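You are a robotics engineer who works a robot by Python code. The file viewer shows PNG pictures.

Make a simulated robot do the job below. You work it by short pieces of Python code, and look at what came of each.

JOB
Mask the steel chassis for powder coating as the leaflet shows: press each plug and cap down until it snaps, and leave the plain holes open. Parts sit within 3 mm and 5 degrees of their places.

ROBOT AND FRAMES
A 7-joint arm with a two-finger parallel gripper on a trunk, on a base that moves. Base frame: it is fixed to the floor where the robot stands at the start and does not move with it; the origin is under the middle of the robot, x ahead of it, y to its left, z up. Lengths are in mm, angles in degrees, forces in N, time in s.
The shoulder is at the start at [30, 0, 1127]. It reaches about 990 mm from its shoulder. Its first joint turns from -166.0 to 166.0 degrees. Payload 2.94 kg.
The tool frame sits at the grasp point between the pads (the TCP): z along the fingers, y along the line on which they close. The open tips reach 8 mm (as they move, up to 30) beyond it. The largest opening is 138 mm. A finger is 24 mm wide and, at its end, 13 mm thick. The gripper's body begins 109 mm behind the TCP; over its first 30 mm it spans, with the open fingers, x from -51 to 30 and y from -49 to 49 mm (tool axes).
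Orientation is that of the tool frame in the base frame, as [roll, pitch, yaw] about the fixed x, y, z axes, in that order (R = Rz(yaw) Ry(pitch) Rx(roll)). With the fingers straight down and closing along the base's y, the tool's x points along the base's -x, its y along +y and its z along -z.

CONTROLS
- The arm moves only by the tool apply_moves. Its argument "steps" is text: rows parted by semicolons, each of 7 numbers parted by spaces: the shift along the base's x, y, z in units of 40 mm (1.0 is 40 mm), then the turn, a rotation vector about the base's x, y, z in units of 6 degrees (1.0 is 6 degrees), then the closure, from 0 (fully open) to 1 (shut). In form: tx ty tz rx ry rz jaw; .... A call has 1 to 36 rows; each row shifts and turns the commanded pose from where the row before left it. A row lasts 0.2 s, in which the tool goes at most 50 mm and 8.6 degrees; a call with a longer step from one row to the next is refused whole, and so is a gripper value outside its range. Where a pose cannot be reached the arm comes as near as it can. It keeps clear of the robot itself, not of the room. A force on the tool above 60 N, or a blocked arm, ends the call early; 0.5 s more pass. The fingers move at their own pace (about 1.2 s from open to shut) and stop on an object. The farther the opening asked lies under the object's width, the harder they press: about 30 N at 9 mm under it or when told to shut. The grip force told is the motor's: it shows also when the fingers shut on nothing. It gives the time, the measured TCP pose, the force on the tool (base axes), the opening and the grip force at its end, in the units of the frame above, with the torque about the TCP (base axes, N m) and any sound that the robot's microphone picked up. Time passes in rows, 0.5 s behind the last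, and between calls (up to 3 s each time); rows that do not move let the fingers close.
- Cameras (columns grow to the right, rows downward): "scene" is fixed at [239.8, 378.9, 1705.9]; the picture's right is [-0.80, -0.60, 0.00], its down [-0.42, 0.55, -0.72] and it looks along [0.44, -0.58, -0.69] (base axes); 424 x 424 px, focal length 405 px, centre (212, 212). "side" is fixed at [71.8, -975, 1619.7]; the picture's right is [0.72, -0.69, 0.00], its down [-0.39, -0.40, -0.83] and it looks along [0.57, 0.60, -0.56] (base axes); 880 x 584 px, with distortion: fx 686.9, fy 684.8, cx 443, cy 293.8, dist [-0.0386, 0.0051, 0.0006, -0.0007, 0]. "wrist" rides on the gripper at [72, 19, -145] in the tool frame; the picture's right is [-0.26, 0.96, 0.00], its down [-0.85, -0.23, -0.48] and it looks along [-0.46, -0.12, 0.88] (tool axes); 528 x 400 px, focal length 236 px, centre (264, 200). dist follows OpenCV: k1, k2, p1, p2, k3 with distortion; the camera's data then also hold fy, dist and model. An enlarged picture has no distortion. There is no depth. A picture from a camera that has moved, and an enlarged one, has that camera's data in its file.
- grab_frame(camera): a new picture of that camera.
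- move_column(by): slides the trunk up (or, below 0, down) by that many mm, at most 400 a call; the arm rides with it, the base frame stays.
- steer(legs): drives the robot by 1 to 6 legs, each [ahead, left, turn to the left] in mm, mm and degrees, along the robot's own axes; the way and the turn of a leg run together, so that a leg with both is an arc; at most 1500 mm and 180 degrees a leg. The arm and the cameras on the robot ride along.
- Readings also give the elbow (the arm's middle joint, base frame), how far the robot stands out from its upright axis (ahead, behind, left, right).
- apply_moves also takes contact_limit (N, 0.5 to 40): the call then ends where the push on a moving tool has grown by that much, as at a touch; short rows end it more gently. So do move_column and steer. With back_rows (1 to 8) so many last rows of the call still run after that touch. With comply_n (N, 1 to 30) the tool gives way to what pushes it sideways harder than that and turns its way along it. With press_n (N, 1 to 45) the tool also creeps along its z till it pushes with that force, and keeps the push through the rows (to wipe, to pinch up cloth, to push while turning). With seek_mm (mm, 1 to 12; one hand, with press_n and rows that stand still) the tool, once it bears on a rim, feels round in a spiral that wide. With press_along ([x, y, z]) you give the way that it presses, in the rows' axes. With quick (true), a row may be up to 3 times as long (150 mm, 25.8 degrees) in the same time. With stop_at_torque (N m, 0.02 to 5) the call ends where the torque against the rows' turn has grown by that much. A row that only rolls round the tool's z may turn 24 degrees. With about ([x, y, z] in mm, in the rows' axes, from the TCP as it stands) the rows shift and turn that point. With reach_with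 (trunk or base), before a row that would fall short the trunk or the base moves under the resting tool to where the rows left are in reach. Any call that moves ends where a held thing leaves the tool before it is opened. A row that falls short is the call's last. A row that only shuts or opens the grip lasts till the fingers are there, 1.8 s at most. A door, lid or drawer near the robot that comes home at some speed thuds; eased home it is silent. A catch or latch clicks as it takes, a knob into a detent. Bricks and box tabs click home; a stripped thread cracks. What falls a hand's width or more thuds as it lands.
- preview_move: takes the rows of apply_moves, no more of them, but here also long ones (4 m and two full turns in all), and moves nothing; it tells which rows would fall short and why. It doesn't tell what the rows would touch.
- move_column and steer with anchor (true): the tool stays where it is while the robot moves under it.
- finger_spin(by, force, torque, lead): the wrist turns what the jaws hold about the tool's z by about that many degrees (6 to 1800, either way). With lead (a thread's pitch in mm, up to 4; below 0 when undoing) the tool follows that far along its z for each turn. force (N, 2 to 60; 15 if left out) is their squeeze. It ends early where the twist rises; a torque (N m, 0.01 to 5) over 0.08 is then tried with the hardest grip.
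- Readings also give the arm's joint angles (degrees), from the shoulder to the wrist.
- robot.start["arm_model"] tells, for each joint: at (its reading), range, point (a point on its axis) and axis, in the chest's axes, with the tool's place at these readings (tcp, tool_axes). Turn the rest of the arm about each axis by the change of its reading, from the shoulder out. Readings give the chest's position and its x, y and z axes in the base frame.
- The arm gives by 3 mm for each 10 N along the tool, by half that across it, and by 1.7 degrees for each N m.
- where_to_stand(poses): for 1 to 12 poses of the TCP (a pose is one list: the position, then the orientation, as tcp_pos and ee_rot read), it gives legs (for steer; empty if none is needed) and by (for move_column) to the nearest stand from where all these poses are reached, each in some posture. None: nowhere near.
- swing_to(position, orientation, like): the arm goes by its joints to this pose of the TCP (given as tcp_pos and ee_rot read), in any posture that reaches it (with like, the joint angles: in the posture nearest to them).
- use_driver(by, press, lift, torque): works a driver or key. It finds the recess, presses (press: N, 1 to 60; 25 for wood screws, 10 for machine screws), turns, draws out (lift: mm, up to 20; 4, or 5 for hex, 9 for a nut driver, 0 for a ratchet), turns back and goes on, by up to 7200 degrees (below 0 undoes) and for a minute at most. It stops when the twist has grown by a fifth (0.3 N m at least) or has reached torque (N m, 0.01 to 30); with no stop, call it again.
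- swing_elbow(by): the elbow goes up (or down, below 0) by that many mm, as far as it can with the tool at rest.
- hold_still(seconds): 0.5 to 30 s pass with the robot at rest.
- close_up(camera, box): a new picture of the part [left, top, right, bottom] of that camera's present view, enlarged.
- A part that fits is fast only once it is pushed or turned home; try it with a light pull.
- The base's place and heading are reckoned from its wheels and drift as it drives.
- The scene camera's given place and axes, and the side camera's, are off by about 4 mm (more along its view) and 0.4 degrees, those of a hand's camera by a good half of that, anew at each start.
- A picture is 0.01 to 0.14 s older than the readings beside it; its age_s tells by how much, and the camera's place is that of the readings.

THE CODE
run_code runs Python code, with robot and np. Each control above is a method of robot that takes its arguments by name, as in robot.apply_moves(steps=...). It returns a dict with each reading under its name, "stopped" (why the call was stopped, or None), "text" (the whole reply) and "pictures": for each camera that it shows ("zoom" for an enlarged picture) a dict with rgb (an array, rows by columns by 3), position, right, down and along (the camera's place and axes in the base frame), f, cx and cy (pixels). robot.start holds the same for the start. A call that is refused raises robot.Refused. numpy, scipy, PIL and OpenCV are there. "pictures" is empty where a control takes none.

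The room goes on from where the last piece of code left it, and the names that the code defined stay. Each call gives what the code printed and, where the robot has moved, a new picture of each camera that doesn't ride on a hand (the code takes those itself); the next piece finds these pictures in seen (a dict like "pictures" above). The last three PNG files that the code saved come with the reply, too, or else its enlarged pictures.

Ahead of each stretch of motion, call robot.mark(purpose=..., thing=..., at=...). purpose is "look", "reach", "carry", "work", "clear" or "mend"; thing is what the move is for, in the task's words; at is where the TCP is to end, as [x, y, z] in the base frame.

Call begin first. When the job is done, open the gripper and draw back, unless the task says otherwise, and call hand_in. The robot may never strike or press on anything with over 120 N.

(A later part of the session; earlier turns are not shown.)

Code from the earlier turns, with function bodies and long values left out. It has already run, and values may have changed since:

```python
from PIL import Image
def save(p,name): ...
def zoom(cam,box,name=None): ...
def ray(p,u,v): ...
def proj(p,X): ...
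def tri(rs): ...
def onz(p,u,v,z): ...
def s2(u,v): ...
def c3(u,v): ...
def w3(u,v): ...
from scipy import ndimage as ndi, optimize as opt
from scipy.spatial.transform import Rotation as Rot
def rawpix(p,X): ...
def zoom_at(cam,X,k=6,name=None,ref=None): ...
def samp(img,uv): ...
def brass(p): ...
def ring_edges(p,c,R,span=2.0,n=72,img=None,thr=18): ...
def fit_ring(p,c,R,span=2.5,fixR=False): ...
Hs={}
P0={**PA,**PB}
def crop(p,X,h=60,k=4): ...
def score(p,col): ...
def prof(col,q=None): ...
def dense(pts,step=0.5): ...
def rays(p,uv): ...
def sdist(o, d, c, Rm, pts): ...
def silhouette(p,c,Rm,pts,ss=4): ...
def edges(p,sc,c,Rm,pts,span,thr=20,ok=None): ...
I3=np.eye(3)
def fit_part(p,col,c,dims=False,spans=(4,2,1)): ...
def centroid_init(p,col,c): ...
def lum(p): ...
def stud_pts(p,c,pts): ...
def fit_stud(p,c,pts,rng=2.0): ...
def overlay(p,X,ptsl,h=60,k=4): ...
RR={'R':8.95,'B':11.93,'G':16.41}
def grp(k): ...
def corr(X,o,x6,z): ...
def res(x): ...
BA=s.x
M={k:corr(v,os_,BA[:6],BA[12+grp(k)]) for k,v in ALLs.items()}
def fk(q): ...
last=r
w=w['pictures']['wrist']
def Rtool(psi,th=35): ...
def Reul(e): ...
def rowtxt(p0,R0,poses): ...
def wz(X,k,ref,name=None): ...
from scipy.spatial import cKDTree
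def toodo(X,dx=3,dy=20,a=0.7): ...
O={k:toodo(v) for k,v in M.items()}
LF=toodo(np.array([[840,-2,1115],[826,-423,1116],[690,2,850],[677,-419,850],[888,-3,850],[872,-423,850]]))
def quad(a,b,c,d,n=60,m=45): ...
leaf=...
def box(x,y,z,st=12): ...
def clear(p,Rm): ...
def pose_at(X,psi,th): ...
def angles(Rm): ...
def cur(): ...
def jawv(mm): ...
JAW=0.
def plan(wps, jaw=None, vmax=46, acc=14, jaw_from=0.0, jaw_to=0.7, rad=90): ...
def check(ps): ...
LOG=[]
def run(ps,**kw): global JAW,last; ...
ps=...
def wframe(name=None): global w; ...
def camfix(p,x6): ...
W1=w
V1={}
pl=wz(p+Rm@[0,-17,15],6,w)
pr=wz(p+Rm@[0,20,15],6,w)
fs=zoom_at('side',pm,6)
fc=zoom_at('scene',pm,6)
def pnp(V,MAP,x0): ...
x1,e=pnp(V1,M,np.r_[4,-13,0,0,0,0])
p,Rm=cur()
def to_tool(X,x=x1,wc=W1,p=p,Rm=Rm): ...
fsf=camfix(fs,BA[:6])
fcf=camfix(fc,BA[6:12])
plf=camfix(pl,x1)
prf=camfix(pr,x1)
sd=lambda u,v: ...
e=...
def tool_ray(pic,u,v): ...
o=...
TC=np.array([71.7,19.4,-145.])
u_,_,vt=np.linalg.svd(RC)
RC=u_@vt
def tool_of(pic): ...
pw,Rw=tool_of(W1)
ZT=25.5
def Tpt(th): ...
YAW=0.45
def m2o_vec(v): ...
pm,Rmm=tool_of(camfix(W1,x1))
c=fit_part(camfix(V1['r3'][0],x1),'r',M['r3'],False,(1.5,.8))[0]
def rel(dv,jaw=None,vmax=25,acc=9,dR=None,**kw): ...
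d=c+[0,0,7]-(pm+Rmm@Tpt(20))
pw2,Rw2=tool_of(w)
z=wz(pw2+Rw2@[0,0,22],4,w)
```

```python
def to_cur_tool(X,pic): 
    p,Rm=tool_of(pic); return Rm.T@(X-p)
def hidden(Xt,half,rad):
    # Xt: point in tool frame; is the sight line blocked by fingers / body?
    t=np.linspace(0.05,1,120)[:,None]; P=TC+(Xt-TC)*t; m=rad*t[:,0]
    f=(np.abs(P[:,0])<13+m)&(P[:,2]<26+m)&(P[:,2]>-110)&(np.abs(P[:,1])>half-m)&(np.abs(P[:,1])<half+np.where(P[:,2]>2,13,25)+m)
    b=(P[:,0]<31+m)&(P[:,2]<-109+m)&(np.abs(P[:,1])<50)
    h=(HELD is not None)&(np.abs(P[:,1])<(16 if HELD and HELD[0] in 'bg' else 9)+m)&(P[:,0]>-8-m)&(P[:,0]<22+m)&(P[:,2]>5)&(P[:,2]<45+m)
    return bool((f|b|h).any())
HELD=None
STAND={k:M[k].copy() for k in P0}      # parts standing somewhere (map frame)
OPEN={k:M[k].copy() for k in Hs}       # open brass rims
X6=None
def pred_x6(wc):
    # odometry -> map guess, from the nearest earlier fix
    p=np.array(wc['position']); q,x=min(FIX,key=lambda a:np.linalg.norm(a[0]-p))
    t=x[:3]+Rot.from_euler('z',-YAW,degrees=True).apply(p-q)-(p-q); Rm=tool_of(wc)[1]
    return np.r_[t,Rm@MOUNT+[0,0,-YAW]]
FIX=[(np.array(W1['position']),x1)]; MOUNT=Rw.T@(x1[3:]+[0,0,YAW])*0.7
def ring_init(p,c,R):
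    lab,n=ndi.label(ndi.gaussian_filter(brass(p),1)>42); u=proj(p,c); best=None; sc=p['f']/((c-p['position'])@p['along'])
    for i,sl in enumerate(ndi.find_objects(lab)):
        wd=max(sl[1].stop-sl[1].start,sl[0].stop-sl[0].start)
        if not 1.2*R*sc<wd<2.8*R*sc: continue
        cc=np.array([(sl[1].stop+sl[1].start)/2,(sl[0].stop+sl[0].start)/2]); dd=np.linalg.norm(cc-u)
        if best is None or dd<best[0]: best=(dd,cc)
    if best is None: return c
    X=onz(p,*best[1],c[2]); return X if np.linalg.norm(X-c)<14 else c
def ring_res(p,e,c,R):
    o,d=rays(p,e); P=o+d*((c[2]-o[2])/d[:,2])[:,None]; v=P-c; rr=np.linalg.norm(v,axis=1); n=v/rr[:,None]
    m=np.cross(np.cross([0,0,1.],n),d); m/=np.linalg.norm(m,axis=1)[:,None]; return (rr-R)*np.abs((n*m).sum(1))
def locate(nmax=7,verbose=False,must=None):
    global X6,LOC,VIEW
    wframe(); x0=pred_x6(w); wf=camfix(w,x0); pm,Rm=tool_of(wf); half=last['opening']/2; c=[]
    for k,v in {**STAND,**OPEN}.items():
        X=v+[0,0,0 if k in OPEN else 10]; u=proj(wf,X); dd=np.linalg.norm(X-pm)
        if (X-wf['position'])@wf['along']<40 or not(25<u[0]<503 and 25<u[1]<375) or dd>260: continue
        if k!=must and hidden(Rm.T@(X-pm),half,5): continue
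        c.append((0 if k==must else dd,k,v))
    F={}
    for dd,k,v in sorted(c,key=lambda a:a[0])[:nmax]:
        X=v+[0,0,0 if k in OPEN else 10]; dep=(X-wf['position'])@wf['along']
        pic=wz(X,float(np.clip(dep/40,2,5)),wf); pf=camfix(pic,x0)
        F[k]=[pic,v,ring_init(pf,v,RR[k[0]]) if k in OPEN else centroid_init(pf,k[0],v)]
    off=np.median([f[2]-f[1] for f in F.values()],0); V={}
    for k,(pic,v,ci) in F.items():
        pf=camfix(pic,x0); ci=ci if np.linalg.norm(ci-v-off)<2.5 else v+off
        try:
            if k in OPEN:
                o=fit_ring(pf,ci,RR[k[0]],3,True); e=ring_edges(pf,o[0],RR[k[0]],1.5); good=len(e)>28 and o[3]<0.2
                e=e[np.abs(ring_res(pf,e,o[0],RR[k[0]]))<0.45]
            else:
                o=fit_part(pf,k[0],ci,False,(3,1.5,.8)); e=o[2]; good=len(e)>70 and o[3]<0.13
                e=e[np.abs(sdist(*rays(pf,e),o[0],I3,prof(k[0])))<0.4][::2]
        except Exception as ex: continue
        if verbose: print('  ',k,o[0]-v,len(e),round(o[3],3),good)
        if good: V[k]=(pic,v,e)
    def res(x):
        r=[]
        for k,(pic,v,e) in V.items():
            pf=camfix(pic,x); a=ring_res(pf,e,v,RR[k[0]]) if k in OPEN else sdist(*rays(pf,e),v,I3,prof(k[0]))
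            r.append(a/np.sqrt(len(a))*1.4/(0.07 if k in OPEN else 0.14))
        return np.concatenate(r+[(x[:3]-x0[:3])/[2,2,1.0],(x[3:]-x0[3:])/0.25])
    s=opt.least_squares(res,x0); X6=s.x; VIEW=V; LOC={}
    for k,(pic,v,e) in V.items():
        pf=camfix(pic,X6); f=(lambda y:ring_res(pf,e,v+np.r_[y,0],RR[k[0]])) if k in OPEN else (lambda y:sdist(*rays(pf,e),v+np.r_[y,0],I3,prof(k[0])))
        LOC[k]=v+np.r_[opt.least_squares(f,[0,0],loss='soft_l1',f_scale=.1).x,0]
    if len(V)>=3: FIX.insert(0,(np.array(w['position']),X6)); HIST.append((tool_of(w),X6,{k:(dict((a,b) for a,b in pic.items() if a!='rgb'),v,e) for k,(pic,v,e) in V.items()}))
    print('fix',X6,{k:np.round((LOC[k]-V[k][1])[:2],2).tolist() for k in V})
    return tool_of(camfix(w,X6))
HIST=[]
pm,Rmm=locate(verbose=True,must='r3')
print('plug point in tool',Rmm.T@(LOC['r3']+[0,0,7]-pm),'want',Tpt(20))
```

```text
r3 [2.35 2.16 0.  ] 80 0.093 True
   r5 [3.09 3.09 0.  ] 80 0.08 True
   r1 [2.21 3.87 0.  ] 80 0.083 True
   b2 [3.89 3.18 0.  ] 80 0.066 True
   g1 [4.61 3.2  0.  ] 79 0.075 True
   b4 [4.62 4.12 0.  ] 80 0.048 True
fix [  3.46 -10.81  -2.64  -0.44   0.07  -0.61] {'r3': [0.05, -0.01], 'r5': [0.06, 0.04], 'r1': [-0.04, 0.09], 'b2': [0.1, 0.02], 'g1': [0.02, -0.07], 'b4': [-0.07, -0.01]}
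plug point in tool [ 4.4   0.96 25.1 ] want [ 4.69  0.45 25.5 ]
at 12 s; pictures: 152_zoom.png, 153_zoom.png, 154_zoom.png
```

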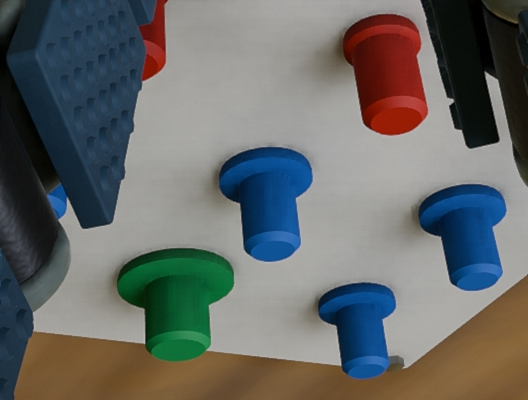

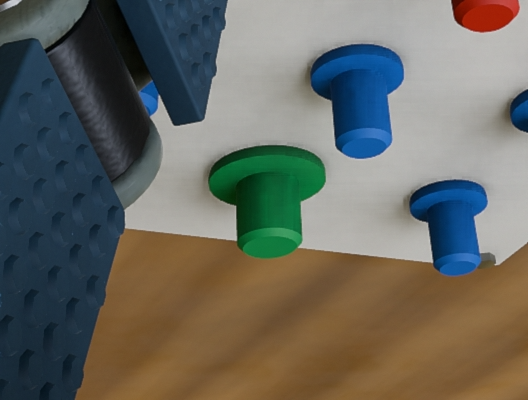

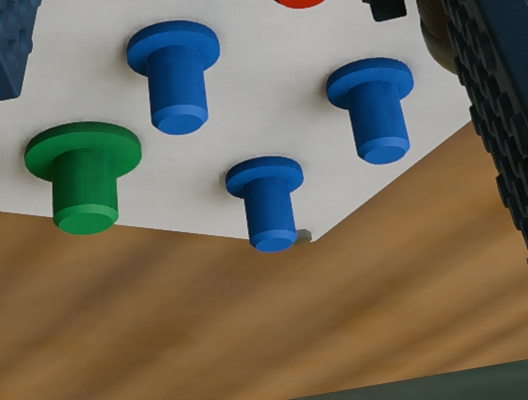

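```python
CMD=[ps[-1][0]+m2o_vec(d),Rtool(40,20)]
def cur(): return CMD[0].copy(),CMD[1].copy()
def resync():
    wframe(); a,b=tool_of(w); CMD[0]=(a+np.array(last['tcp_pos']))/2
def run(ps,quiet=False,**kw):
    global last,JAW
    r=robot.apply_moves(steps=rowtxt(*cur(),ps),**kw); last=r; LOG.append({k:v for k,v in r.items() if k!='pictures'})
    JAW=ps[-1][2]; CMD[0],CMD[1]=ps[-1][0].copy(),ps[-1][1].copy()
    ex={k:v for k,v in r.items() if k not in robot.start and k not in('text','pictures') and not k.startswith('joints allow')}
    print('t',r['clock'],'tcp',r['tcp_pos'],'err',np.array(r['tcp_pos'])-CMD[0],np.degrees(Rot.from_matrix(Reul(r['ee_rot'])@CMD[1].T).as_rotvec()),'F',r['ft_force'],'open',r['opening'],r['gripper_force'],'stop',r['stopped'],ex)
    return r
def still(n,jaw=None): p,Rm=cur(); return [(p,Rm,JAW if jaw is None else jaw)]*n
def handpic(name='a',k=4):
    wframe(); p,Rm=tool_of(w); z=wz(p+Rm@[7,0,32],k,w); Image.fromarray(z['rgb']).resize((792,600),Image.BICUBIC).save(name+'.png'); return z
r=run(still(1,1.0))
pm,Rmm=locate(verbose=True,must='r3')
print('plug point in tool',Rmm.T@(LOC.get('r3',M['r3'])+[0,0,7]-pm))
zoom_at('side',M['r3']+[0,0,20],6,'b'); z=handpic()
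```

```text
t 12.8 tcp [598.8, 83.1, 905.1] err [ 1.7  -2.34 -0.45] [-0.14 -0.12  0.03] F [0.3, -0.4, 0.0] open 12.5 29.7 stop None {'mean force': [0.09, -0.11, -0.4]}
   r3 [1.06 0.27 0.  ] 27 0.038 False
   r1 [0.1  0.98 0.  ] 80 0.014 True
   b2 [0.53 0.86 0.  ] 80 0.039 True
fix [  3.7  -11.23  -2.83  -0.35   0.08  -0.52] {'r1': [-0.02, 0.01], 'b2': [0.05, 0.0]}
plug point in tool [ 4.34  1.28 25.  ]
at 13 s; pictures: scene, side, b.png, a.png
```

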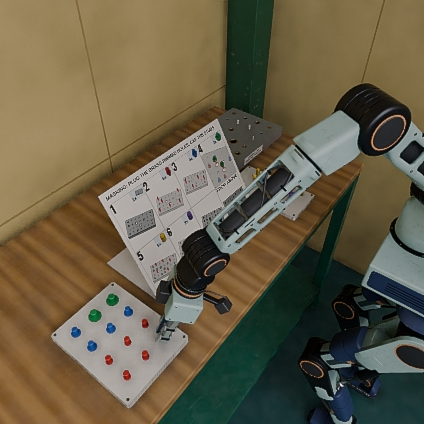

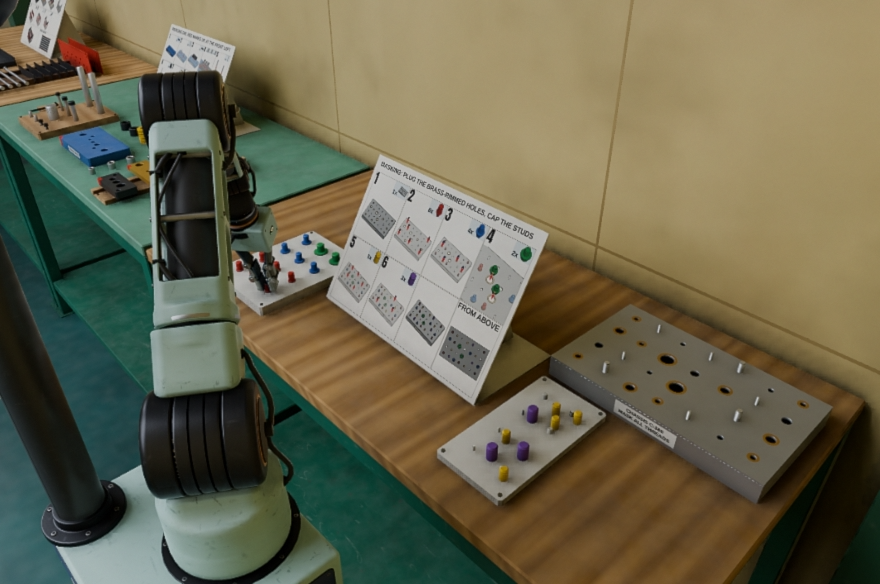

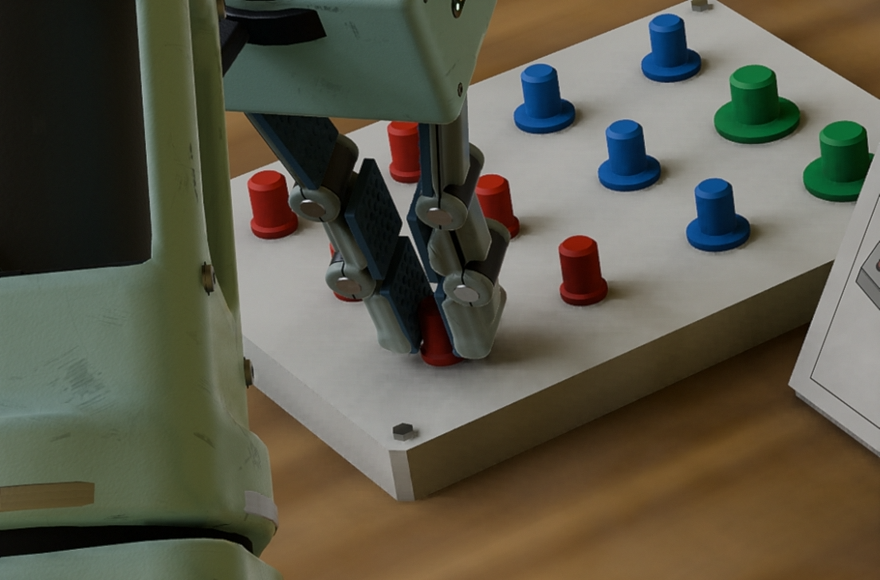

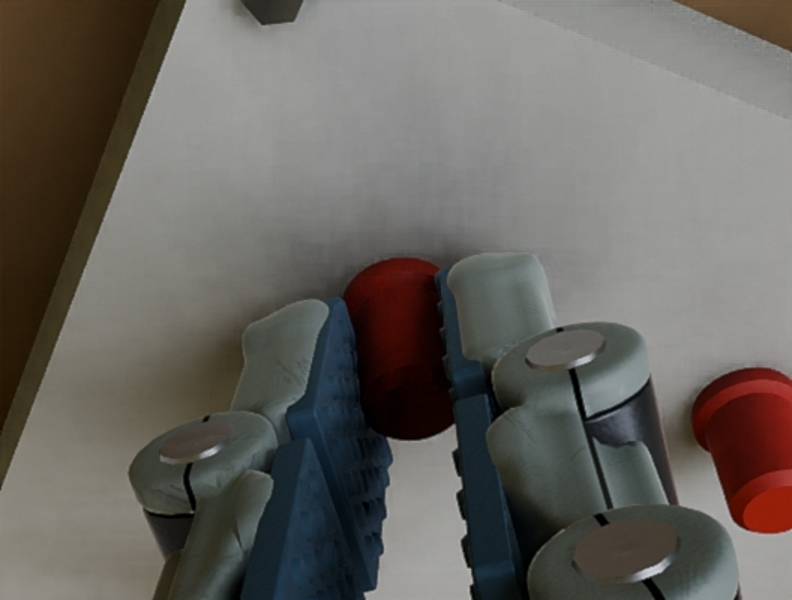

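```python
YAW=0.52; C0=np.array([520,30,0.]); T0=np.array([-3.8,10.6,2.2])
def m2o(X): return Rot.from_euler('z',YAW,degrees=True).apply(np.asarray(X,float)-C0)+C0+T0
def o2m(X): return Rot.from_euler('z',-YAW,degrees=True).apply(np.asarray(X,float)-C0-T0)+C0
LFM=np.array([[840,-2,1115],[826,-423,1116],[690,2,850],[677,-419,850],[888,-3,850],[872,-423,850.]])
def setleaf():
    global LF,leaf,O
    LF=m2o(LFM); O={k:m2o(v) for k,v in M.items()}
    leaf=cKDTree(np.vstack([quad(*LF[[0,1,2,3]],100,75),quad(*LF[[0,1,4,5]]),quad(LF[0],LF[0],LF[2],LF[4],25),quad(LF[1],LF[1],LF[3],LF[5],25)]))
setleaf(); MOUNT=Rw.T@np.array([-0.42,0.06,0])
def pred_x6(wc):
    p=np.array(wc['position']); return np.r_[o2m(p)-p,tool_of(wc)[1]@MOUNT+[0,0,-YAW]]
# plug pose in the hand: base centre and axes, tool frame
INH=[Rmm.T@(M['r3']-pm),Rmm.T.copy()]
HELD='r3'; STAND.pop('r3')
p,Rm=cur()
ps=plan([(p+[0,0,75],Rm),pose_at([660,-250,985],20,20),pose_at([720,-520,985],5,20),pose_at(O['R_NM']+[0,0,45],0,20)]); check(ps)
robot.mark(purpose='carry',thing='red plug',at=[float(x) for x in pose_at(O['R_NM']+[0,0,7],0,20)[0]])
r=run(ps); print(r['joint angles'])
pm,Rmm=locate(verbose=True,must='R_NM')
zs=zoom_at('side',M['R_NM']+[0,0,25],6,'b'); zc=zoom_at('scene',M['R_NM']+[0,0,25],6,'c'); z=handpic(k=3)
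```

```text
22 rows; leaflet clearance 19; wrist dist 387..568; every row is in reach
t 17.6 tcp [861.2, -623.4, 962.7] err [-0.37 -0.24  0.12] [-0.19  0.1  -0.17] F [0.2, 1.0, 0.5] open 12.5 30.4 stop None {}
[10.0, 38.6, -11.4, 86.5, 21.0, 37.9, -31.7]
   R_NM [-2.54 -1.28  0.  ] 72 0.085 True
   B_N [-2.82 -0.85  0.  ] 72 0.104 True
   R_ML [-1.78 -0.1   0.  ] 72 0.058 True
   R_NL [-3.07 -0.08  0.  ] 72 0.065 True
   R_NR [-2.26 -3.41  0.  ] 72 0.146 True
   B_R [-1.36 -3.38  0.  ] 72 0.216 False
   B_L [-2.    0.28  0.  ] 72 0.087 True
fix [  2.1  -11.95  -3.83  -0.12   0.41  -0.59] {'R_NM': [0.09, 0.0], 'B_N': [-0.0, -0.03], 'R_ML': [-0.0, 0.07], 'R_NL': [0.04, -0.07], 'R_NR': [-0.09, -0.03], 'B_L': [-0.05, 0.07]}
at 18 s; pictures: scene, side, b.png, c.png, a.png
```

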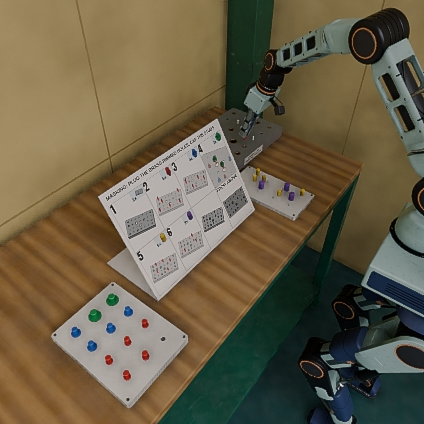

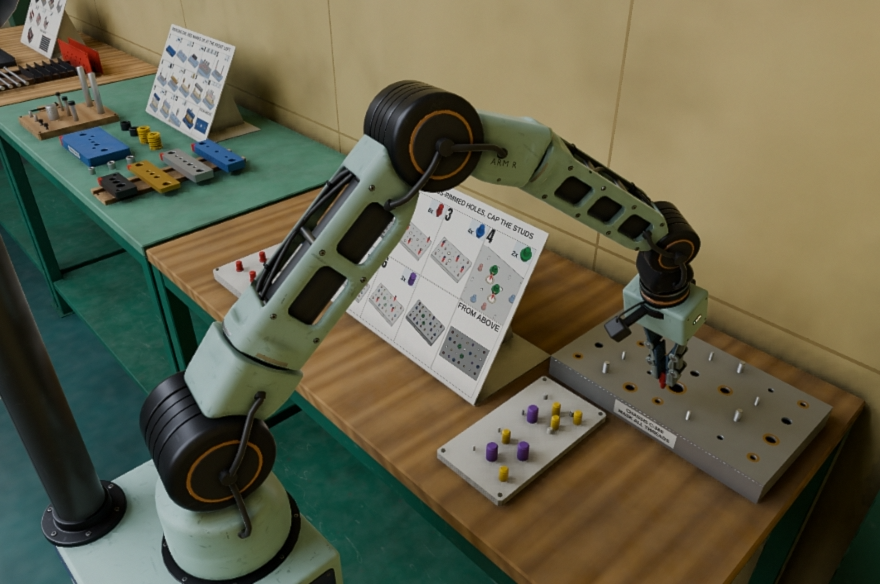

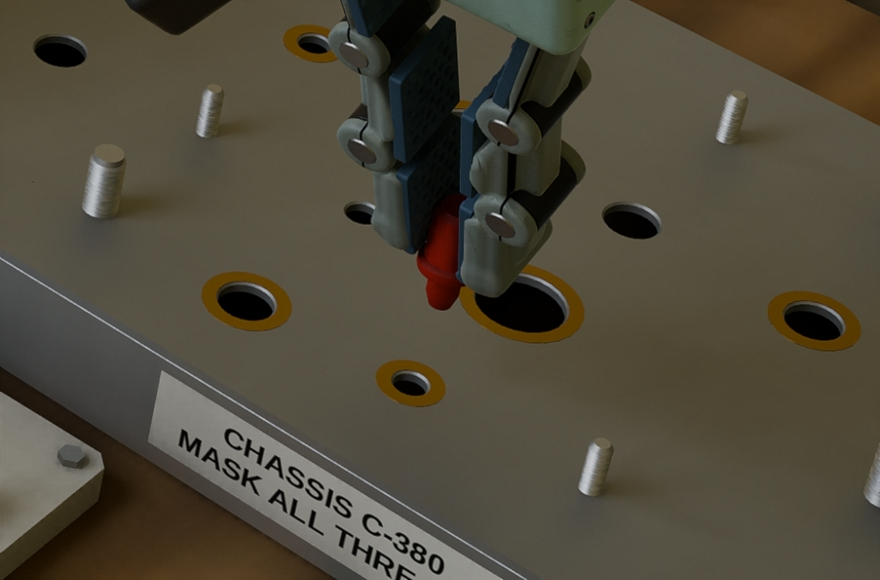

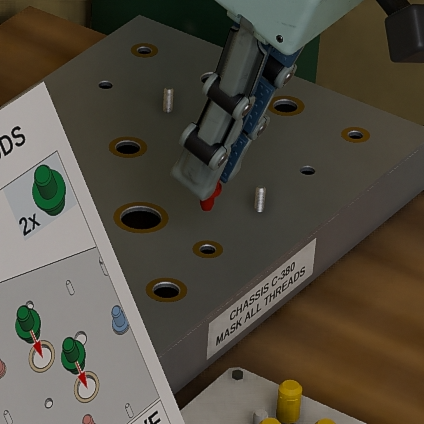

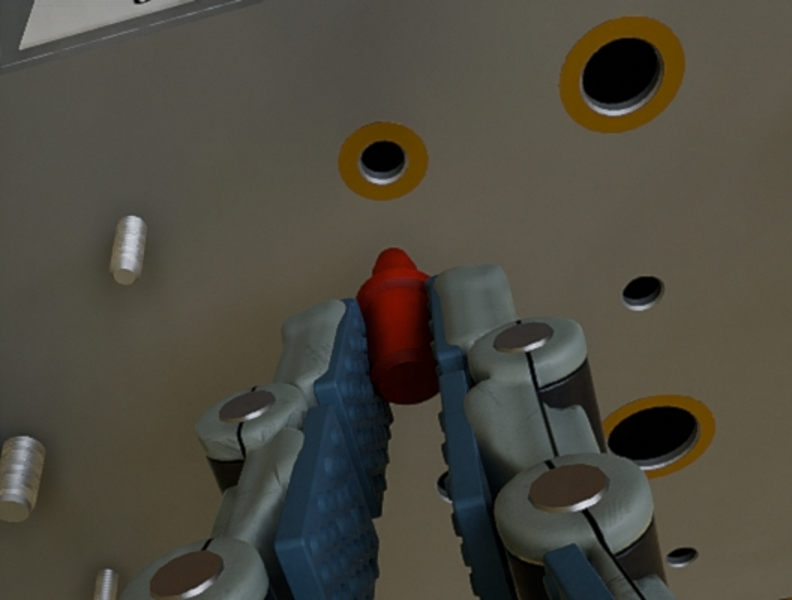

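```python
STEM={'r':[4.0,7.0,2.3,13.0],'b':[7.0,7.0,4.5,13.0],'g':[11.5,7.0,8.5,13.0]}
def fprof(col,st=None):
    if col in 'yp': return prof(col)
    rs,l1,rt,l2=STEM[col] if st is None else st
    return [(rt,-l2),(rs,-l1),(rs,-1e-3)]+prof(col)
def nscore(p,col):
    a=ndi.gaussian_filter(np.asarray(p['rgb'],float),(0.6,0.6,0)); R,G,Bl=a[...,0],a[...,1],a[...,2]
    return {'r':R-1.5*G,'b':Bl-2.3*R,'g':G-1.5*R-0.3*Bl,'y':(R+G)/2-1.6*Bl,'p':(Bl+R)/2-1.2*G}[col]
def inside_ok(p,col):
    a=ndi.gaussian_filter(np.asarray(p['rgb'],float),(0.8,0.8,0)); R,G,Bl=a[...,0],a[...,1],a[...,2]
    m={'r':(R>2.2*G+4),'b':(Bl>3*R+4),'g':(G>2.2*R+3)&(G>1.3*Bl),'y':(R>2.5*Bl+5)&(G>0.55*R),'p':(Bl>1.4*G+3)&(R>1.15*G)}[col].astype(float)
    fing=((Bl>1.12*R)|(G>1.03*R)).astype(float)
    return lambda e,n: samp(m,(e-2.5*n)[None])[0]>0.5 and samp(fing,(e+3.0*n)[None])[0]<0.5
def inhand_edges(p,col,c,Rp,span):
    return edges(p,nscore(p,col)+60,c,Rp,fprof(col),span,thr=12,ok=inside_ok(p,col))
def fit_held(pics,col,c,Rp,stem=False,prior=(1.0,1.0)):
    c0,R0=c.copy(),Rp.copy(); x=np.r_[np.zeros(5),STEM[col] if stem else []]
    pose=lambda x:(c0+x[:3]+(I3-Rot.from_rotvec(np.radians([x[3],x[4],0])).as_matrix())@[0,0,12],Rot.from_rotvec(np.radians([x[3],x[4],0])).as_matrix()@R0)
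    for sp in (2.0,1.2,.8):
        c,Rp=pose(x); E=[inhand_edges(p,col,c,Rp,sp) for p in pics]; RS=[rays(p,e) for p,e in zip(pics,E) if len(e)]
        f=lambda x:np.concatenate([sdist(o,d,*pose(x),fprof(col,x[5:] if stem else None)) for o,d in RS]+[x[:3]*0.1/prior[0],x[3:5]*0.1/prior[1]])
        s=opt.least_squares(f,x,loss='cauchy',f_scale=0.15*sp); x=s.x
        if stem: STEM[col]=list(x[5:])
    return (*pose(x),E,x,float(np.median(np.abs(s.fun))))
def showfit(pics,col,c,Rp,E,name='a'):
    ims=[]
    for p,e in zip(pics,E):
        h=int(24*p['f']/((c-p['position'])@p['along'])); im=overlay(p,c+[0,0,4],[(silhouette(p,c,Rp,fprof(col))[0][::2],(0,255,255)),(e,(255,255,0))],h,200/h); ims.append(im[:399,:399])
    Image.fromarray(np.hstack(ims)).save(name+'.png')
zw=camfix(wz(tool_of(w)[0]+tool_of(w)[1]@[7,0,32],6,w),X6); pics=[zw,camfix(zs,BA[:6]),camfix(zc,BA[6:12])]
c=pm+Rmm@INH[0]; Rp=Rmm@INH[1]; print('predicted',c-M['R_NM'],np.degrees(Rp[:2,2]))
c,Rp,E,x,e=fit_held(pics,'r',c,Rp,True,(3,5)); print(c-M['R_NM'],np.degrees(Rp[:2,2]),x,e,[len(a) for a in E]); showfit(pics,'r',c,Rp,E)
print('in tool',Rmm.T@(c-pm),INH[0])
```

```text
predicted [ 3.62  0.07 38.35] [ 0.07 -0.05]
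[ 3.51 -0.95 38.77] [1.15 0.58] [ 0.11 -0.89  0.42 -0.64  1.08  4.14  7.97  2.75 12.11] 0.0625600882322815 [68, 78, 54]
in tool [ 6.65  0.31 31.16] [ 6.69  1.33 31.59]
at 18 s; pictures: a.png
```

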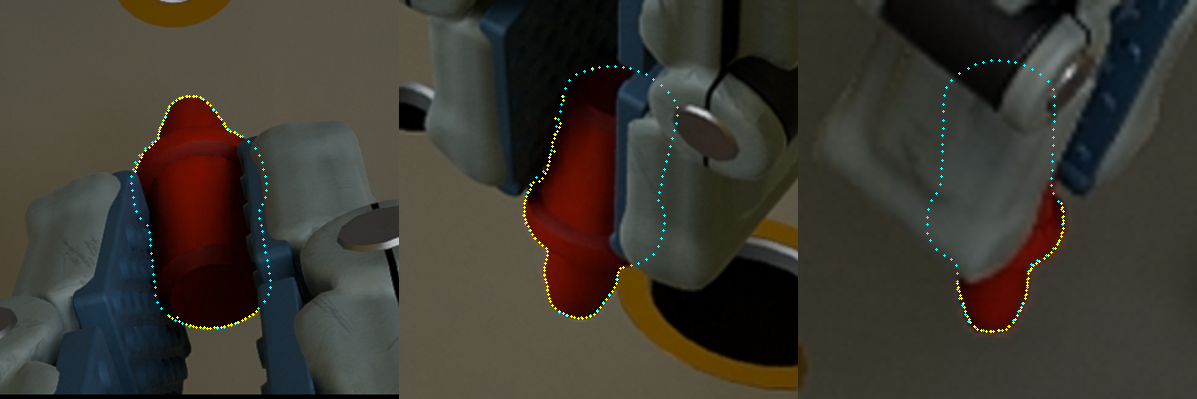

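```python
tip=c-8*Rp[:,2]; dxy=np.r_[(LOC['R_NM']-tip)[:2],0]; hgt=c[2]-M['R_NM'][2]
p,Rm=cur(); seat=p+m2o_vec(dxy)-[0,0,hgt]
ps=[(seat+[0,0,h]-m2o_vec(dxy)*f,Rm,1.0) for h,f in [(34,.6),(29,.25),(24,0),(19,0),(15,0),(12,0),(9,0),(6.5,0),(4.5,0),(3,0),(1.5,0),(0,0)]]
robot.mark(purpose='work',thing='red plug',at=[float(x) for x in seat])
r=run(ps,contact_limit=8); print(r['text'])
zs=zoom_at('side',M['R_NM']+[0,0,10],6,'b'); z=handpic(k=4)
```

```text
t 20.3 tcp [858.3, -623.5, 928.6] err [ 0.   -1.35  4.79] [-0.09 -0.1  -0.13] F [-0.9, 1.0, 7.3] open 12.5 30.1 stop None {}
clock: 20.3
tcp_pos: [858.3, -623.5, 928.6]
ee_rot: [-179.9, 20.1, 179.9]
ft_force: [-0.9, 1.0, 7.3]
ft_torque: [0.05, -0.03, -0.02]
opening: 12.5
gripper_force: 30.1
joint angles: [11.1, 41.0, -9.7, 88.7, 22.2, 33.1, -33.4]
elbow: [496.2, -512.8, 1378.4]
joints allow a turn about the tool's z of: [230.0, -190.0]
trunk travel left (down, up): [-347.0, 106.0]
robot x, y, heading: [209.7, -457.7, 0.6]
stands out: [671.0, 283.0, 283.0, 283.0]
chest position: [207.4, -459.2, 1127.4]
chest axes: [[0.9999, 0.0103, 0.001], [-0.0103, 0.9999, -0.0003], [-0.001, 0.0003, 1.0]]
at 20 s; pictures: scene, side, b.png, a.png
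```

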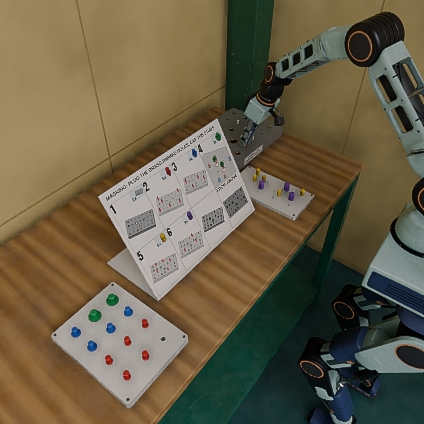

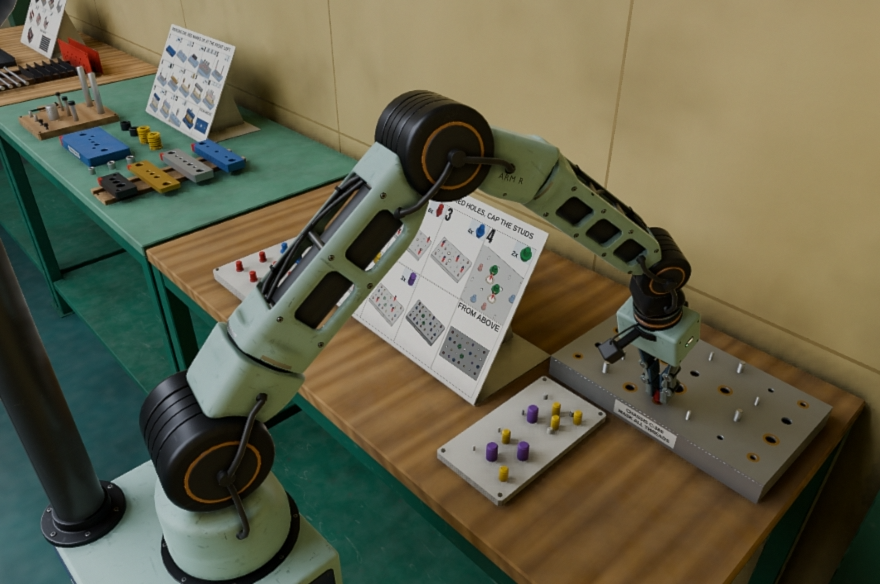

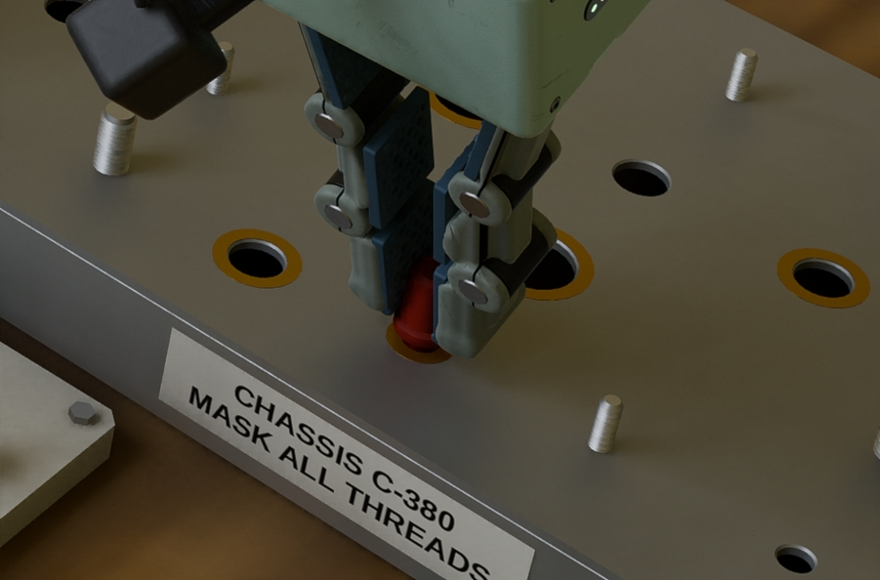

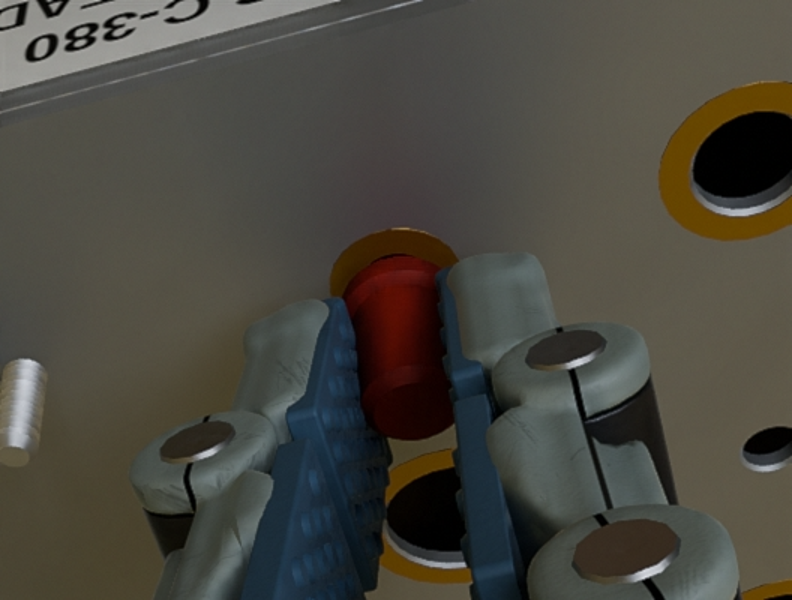

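```python
def held_pose(hole,cams=('side',),show=True,stem=False,prior=(1.0,1.5)):
    pm,Rmm=locate(must=hole if hole in OPEN else None); col=HELD[0]
    c=pm+Rmm@INH[0]; Rp=Rmm@INH[1]
    pics=[camfix(wz(c,6 if col!='g' else 5,camfix(w,X6)),X6)]+[camfix(zoom_at(cm,c),BA[:6] if cm=='side' else BA[6:12]) for cm in cams]
    c2,Rp2,E,x,e=fit_held(pics,col,c,Rp,stem,prior)
    print('held: predicted',c-M[hole],'fit',c2-M[hole],'lean',np.degrees(Rp2[:2,2]),'res %.3f'%e,[len(a) for a in E],'in tool',Rmm.T@(c2-pm), x[5:])
    if show: showfit(pics,col,c2,Rp2,E)
    return c2,Rp2,pm,Rmm
INH[0]=np.array([6.65,0.35,31.2]); OPEN.pop('R_NM')
_=held_pose('R_NM',('side','scene'))
r=run(still(4),press_n=20,press_along=[0,0,-1]); print(r['text'])
_=held_pose('R_NM',('side','scene'))
```

```text
fix [  3.25 -11.12  -2.28  -0.26   0.29  -0.57] {'B_N': [0.02, -0.03], 'R_ML': [-0.01, 0.04], 'R_NL': [0.08, -0.06], 'R_NR': [-0.08, -0.06], 'B_R': [0.04, 0.03], 'B_L': [-0.06, 0.02], 'R_FL': [0.02, 0.07]}
held: predicted [0.2  0.06 4.23] fit [0.21 0.13 4.46] lean [-0.14  0.57] res 0.043 [43, 37, 24] in tool [ 6.55  0.42 30.98] []
t 21.3 tcp [857.7, -621.6, 924.2] err [-0.6   0.55  0.39] [-0.09 -0.5  -0.23] F [-3.2, 0.4, 19.7] open 12.5 29.9 stop None {'mean force': [-2.09, 0.71, 12.62], 'heard': 'snap'}
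clock: 21.3
tcp_pos: [857.7, -621.6, 924.2]
ee_rot: [-179.9, 20.5, 179.8]
ft_force: [-3.2, 0.4, 19.7]
mean force: [-2.09, 0.71, 12.62]
ft_torque: [0.07, 0.06, 0.0]
opening: 12.5
gripper_force: 29.9
joint angles: [11.5, 41.5, -9.3, 88.9, 22.5, 32.1, -33.8]
elbow: [494.1, -513.5, 1373.6]
joints allow a turn about the tool's z of: [230.0, -190.0]
trunk travel left (down, up): [-347.0, 106.0]
robot x, y, heading: [209.6, -457.6, 0.6]
stands out: [671.0, 283.0, 283.0, 283.0]
chest position: [205.1, -459.2, 1128.5]
chest axes: [[0.9999, 0.0103, 0.0024], [-0.0103, 0.9999, -0.0006], [-0.0024, 0.0006, 1.0]]
heard: snap
fix [  2.84 -11.97  -2.68  -0.17   0.32  -0.56] {'B_N': [0.02, -0.02], 'R_ML': [-0.01, 0.03], 'R_NL': [0.07, -0.06], 'R_NR': [-0.07, -0.07], 'B_R': [0.04, 0.04], 'B_L': [-0.06, 0.02], 'R_FL': [0.02, 0.07]}
held: predicted [ 0.15 -0.07 -0.03] fit [-0.47 -0.17 -1.27] lean [8.84 3.6 ] res 0.125 [36, 37, 18] in tool [ 7.66  0.25 32.15] []
at 21 s; pictures: scene, side, a.png
```

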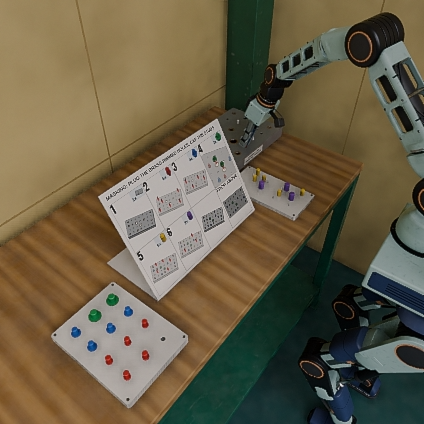

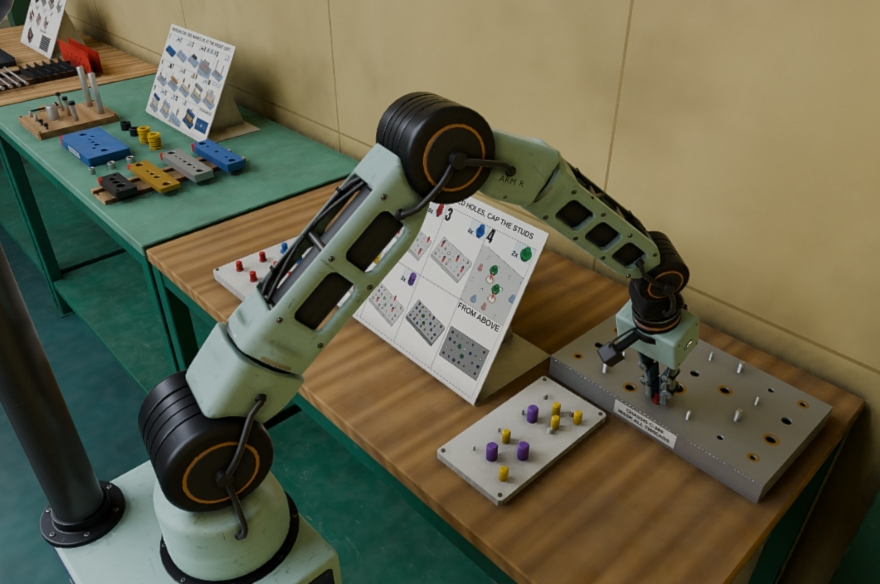

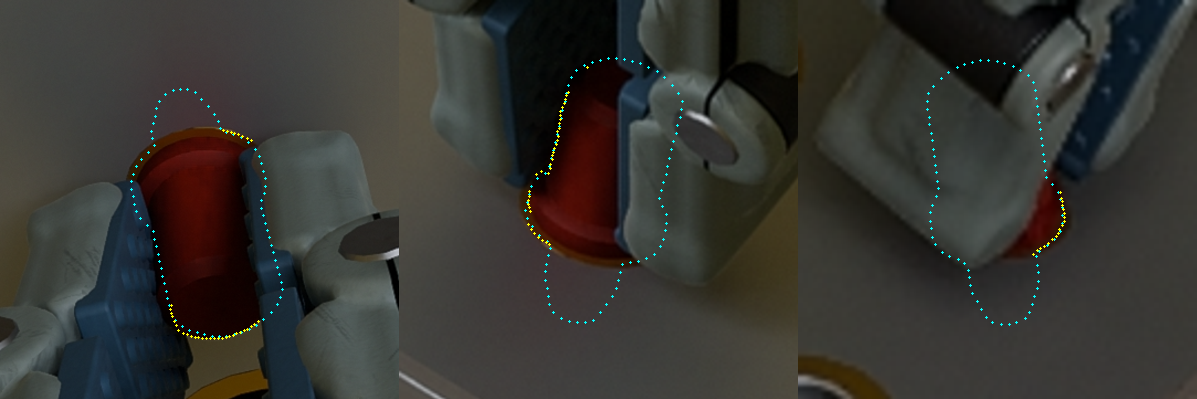

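```python
r=run(still(4),press_n=4,press_along=[0,0,1]); print(r['text'])
pm,Rmm=locate(); print(pm+Rmm@INH[0]-M['R_NM']); z=handpic()
```

```text
t 22.5 tcp [858.6, -622.1, 931.1] err [0.3  0.05 7.29] [-0.09  0.1  -0.23] F [-0.2, 0.4, -3.4] open 12.5 29.6 stop None {'mean force': [-0.51, -0.4, 1.68]}
clock: 22.5
tcp_pos: [858.6, -622.1, 931.1]
ee_rot: [-179.9, 19.9, 179.8]
ft_force: [-0.2, 0.4, -3.4]
mean force: [-0.51, -0.4, 1.68]
ft_torque: [0.03, 0.1, -0.03]
opening: 12.5
gripper_force: 29.6
joint angles: [11.0, 40.9, -9.8, 88.4, 21.8, 33.7, -33.1]
elbow: [491.5, -512.1, 1380.0]
joints allow a turn about the tool's z of: [230.0, -190.0]
trunk travel left (down, up): [-347.0, 106.0]
robot x, y, heading: [209.6, -457.6, 0.6]
stands out: [671.0, 283.0, 283.0, 283.0]
chest position: [205.7, -459.0, 1126.7]
chest axes: [[0.9999, 0.0103, -0.0002], [-0.0103, 0.9999, 0.0], [0.0002, 0.0, 1.0]]
fix [  1.95 -12.51  -2.56  -0.31   0.31  -0.6 ] {'B_N': [0.04, -0.02], 'R_ML': [-0.03, 0.04], 'R_NL': [0.08, -0.06], 'R_NR': [-0.09, -0.07], 'B_R': [0.04, 0.03], 'B_L': [-0.06, 0.01], 'R_FL': [0.02, 0.08]}
[ 0.28 -0.09  5.35]
at 23 s; pictures: scene, side, a.png
```

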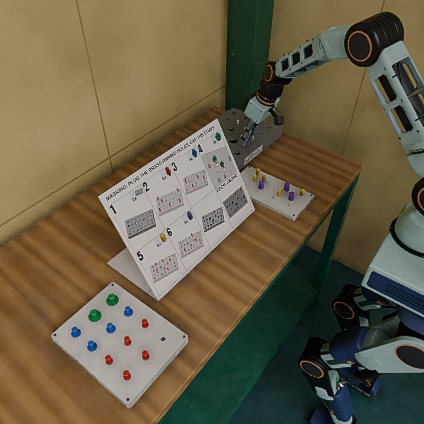

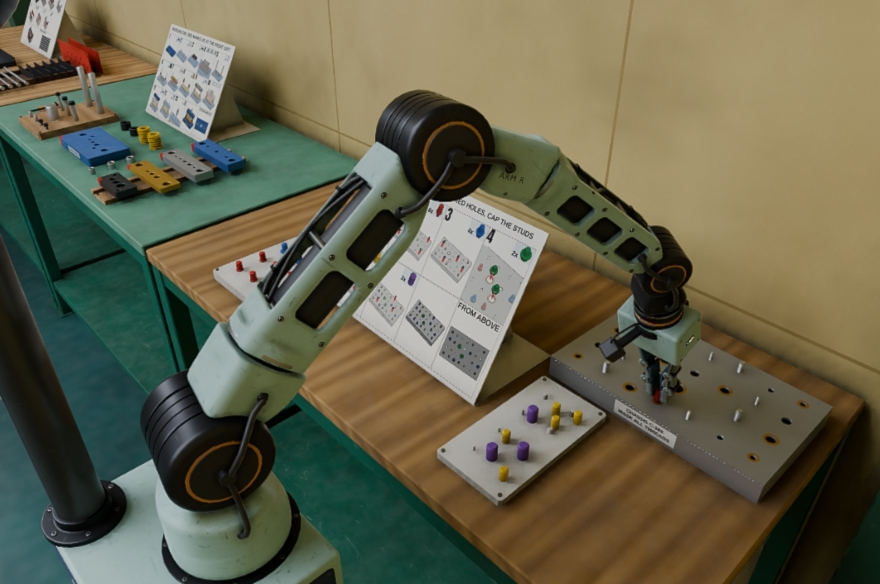

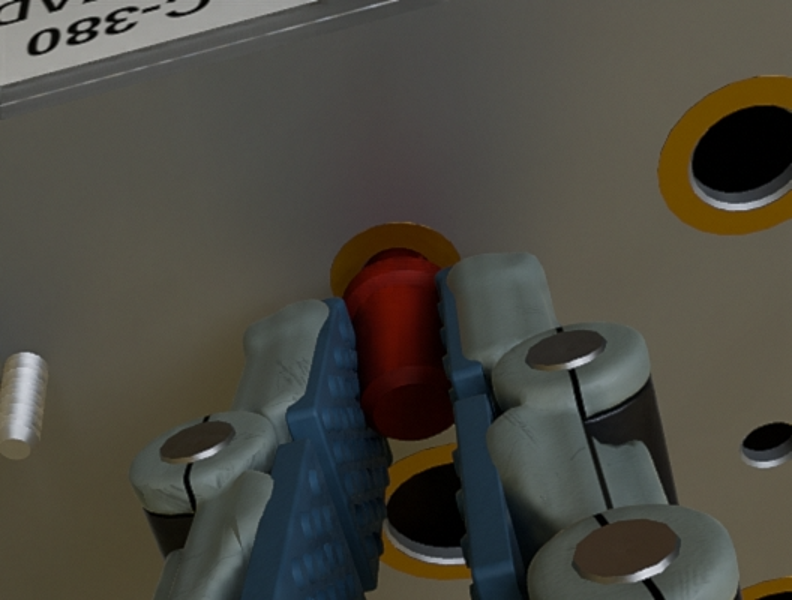

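```python
CMD[0]=seat+[0,0,7.3]
robot.mark(purpose='mend',thing='red plug',at=[float(x) for x in seat])
p,Rm=cur(); r=run([(p+[0,0,h],Rm,1.0) for h in (4,8,10)])
c,Rp,pm,Rmm=held_pose('R_NM',('side','scene'))
tip=c-8*Rp[:,2]; dxy=np.r_[(M['R_NM']-tip)[:2],0]; hgt=c[2]-M['R_NM'][2]
p,Rm=cur(); seat=p+m2o_vec(dxy)-[0,0,hgt]
fw=Rot.from_euler('z',angles(Rm)[0],degrees=True).apply([1,0,0])
r=run([(seat+[0,0,h],Rm,1.0) for h in (14,10,6,2,-2,-6,-9,-12,-13,-13,-13)])
pm,Rmm=locate(); print(pm+Rmm@INH[0]-M['R_NM'])
r=run([(seat+[0,0,h],Rm,1.0) for h in (-7,-2,0.5,1.5,1.5,1.5)])
pm,Rmm=locate(); print(pm+Rmm@INH[0]-M['R_NM']); z=handpic('b')
```

```text
t 23.4 tcp [858.0, -623.4, 941.2] err [-0.3  -1.25  0.09] [ 0.   0.1 -0.1] F [0.3, 0.2, -0.2] open 12.5 30.1 stop None {'heard': 'pop'}
fix [  2.37 -11.95  -2.93  -0.28   0.35  -0.65] {'B_N': [0.03, -0.02], 'R_ML': [-0.03, 0.04], 'R_NL': [0.09, -0.06], 'R_NR': [-0.09, -0.08], 'B_R': [0.04, 0.04], 'B_L': [-0.08, 0.02], 'R_FL': [0.03, 0.09]}
held: predicted [ 0.62 -0.44 16.68] fit [ 0.63 -0.36 16.59] lean [2.   0.16] res 0.051 [64, 72, 50] in tool [ 6.67  0.43 31.28] []
t 25.7 tcp [857.7, -622.6, 923.9] err [-0.24 -0.83 12.38] [-0.28 -0.6  -0.2 ] F [-6.2, 0.8, 24.6] open 12.5 30.0 stop None {'mean force': [-3.89, 0.01, 23.0], 'heard': 'snap'}
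fix [  2.47 -11.12  -3.67  -0.17   0.27  -0.61] {'B_N': [0.05, -0.02], 'R_ML': [-0.03, 0.04], 'R_NL': [0.08, -0.06], 'R_NR': [-0.06, -0.04], 'B_L': [-0.06, 0.02], 'R_FL': [0.02, 0.08]}
[ 0.27 -0.12 -0.14]
t 27.0 tcp [858.2, -622.7, 924.1] err [ 0.26 -0.93 -1.92] [-0.19  0.2  -0.17] F [0.0, -0.3, -2.5] open 12.5 30.6 stop None {'mean force': [0.27, -0.95, -1.7]}
fix [  2.5  -12.79  -2.37  -0.23   0.25  -0.61] {'B_N': [0.03, -0.02], 'R_ML': [-0.02, 0.04], 'R_NL': [0.08, -0.06], 'R_NR': [-0.08, -0.08], 'B_R': [0.03, 0.05], 'B_L': [-0.07, 0.01], 'R_FL': [0.03, 0.08]}
[ 0.31 -0.13  0.01]
at 27 s; pictures: scene, side, a.png, b.png
```

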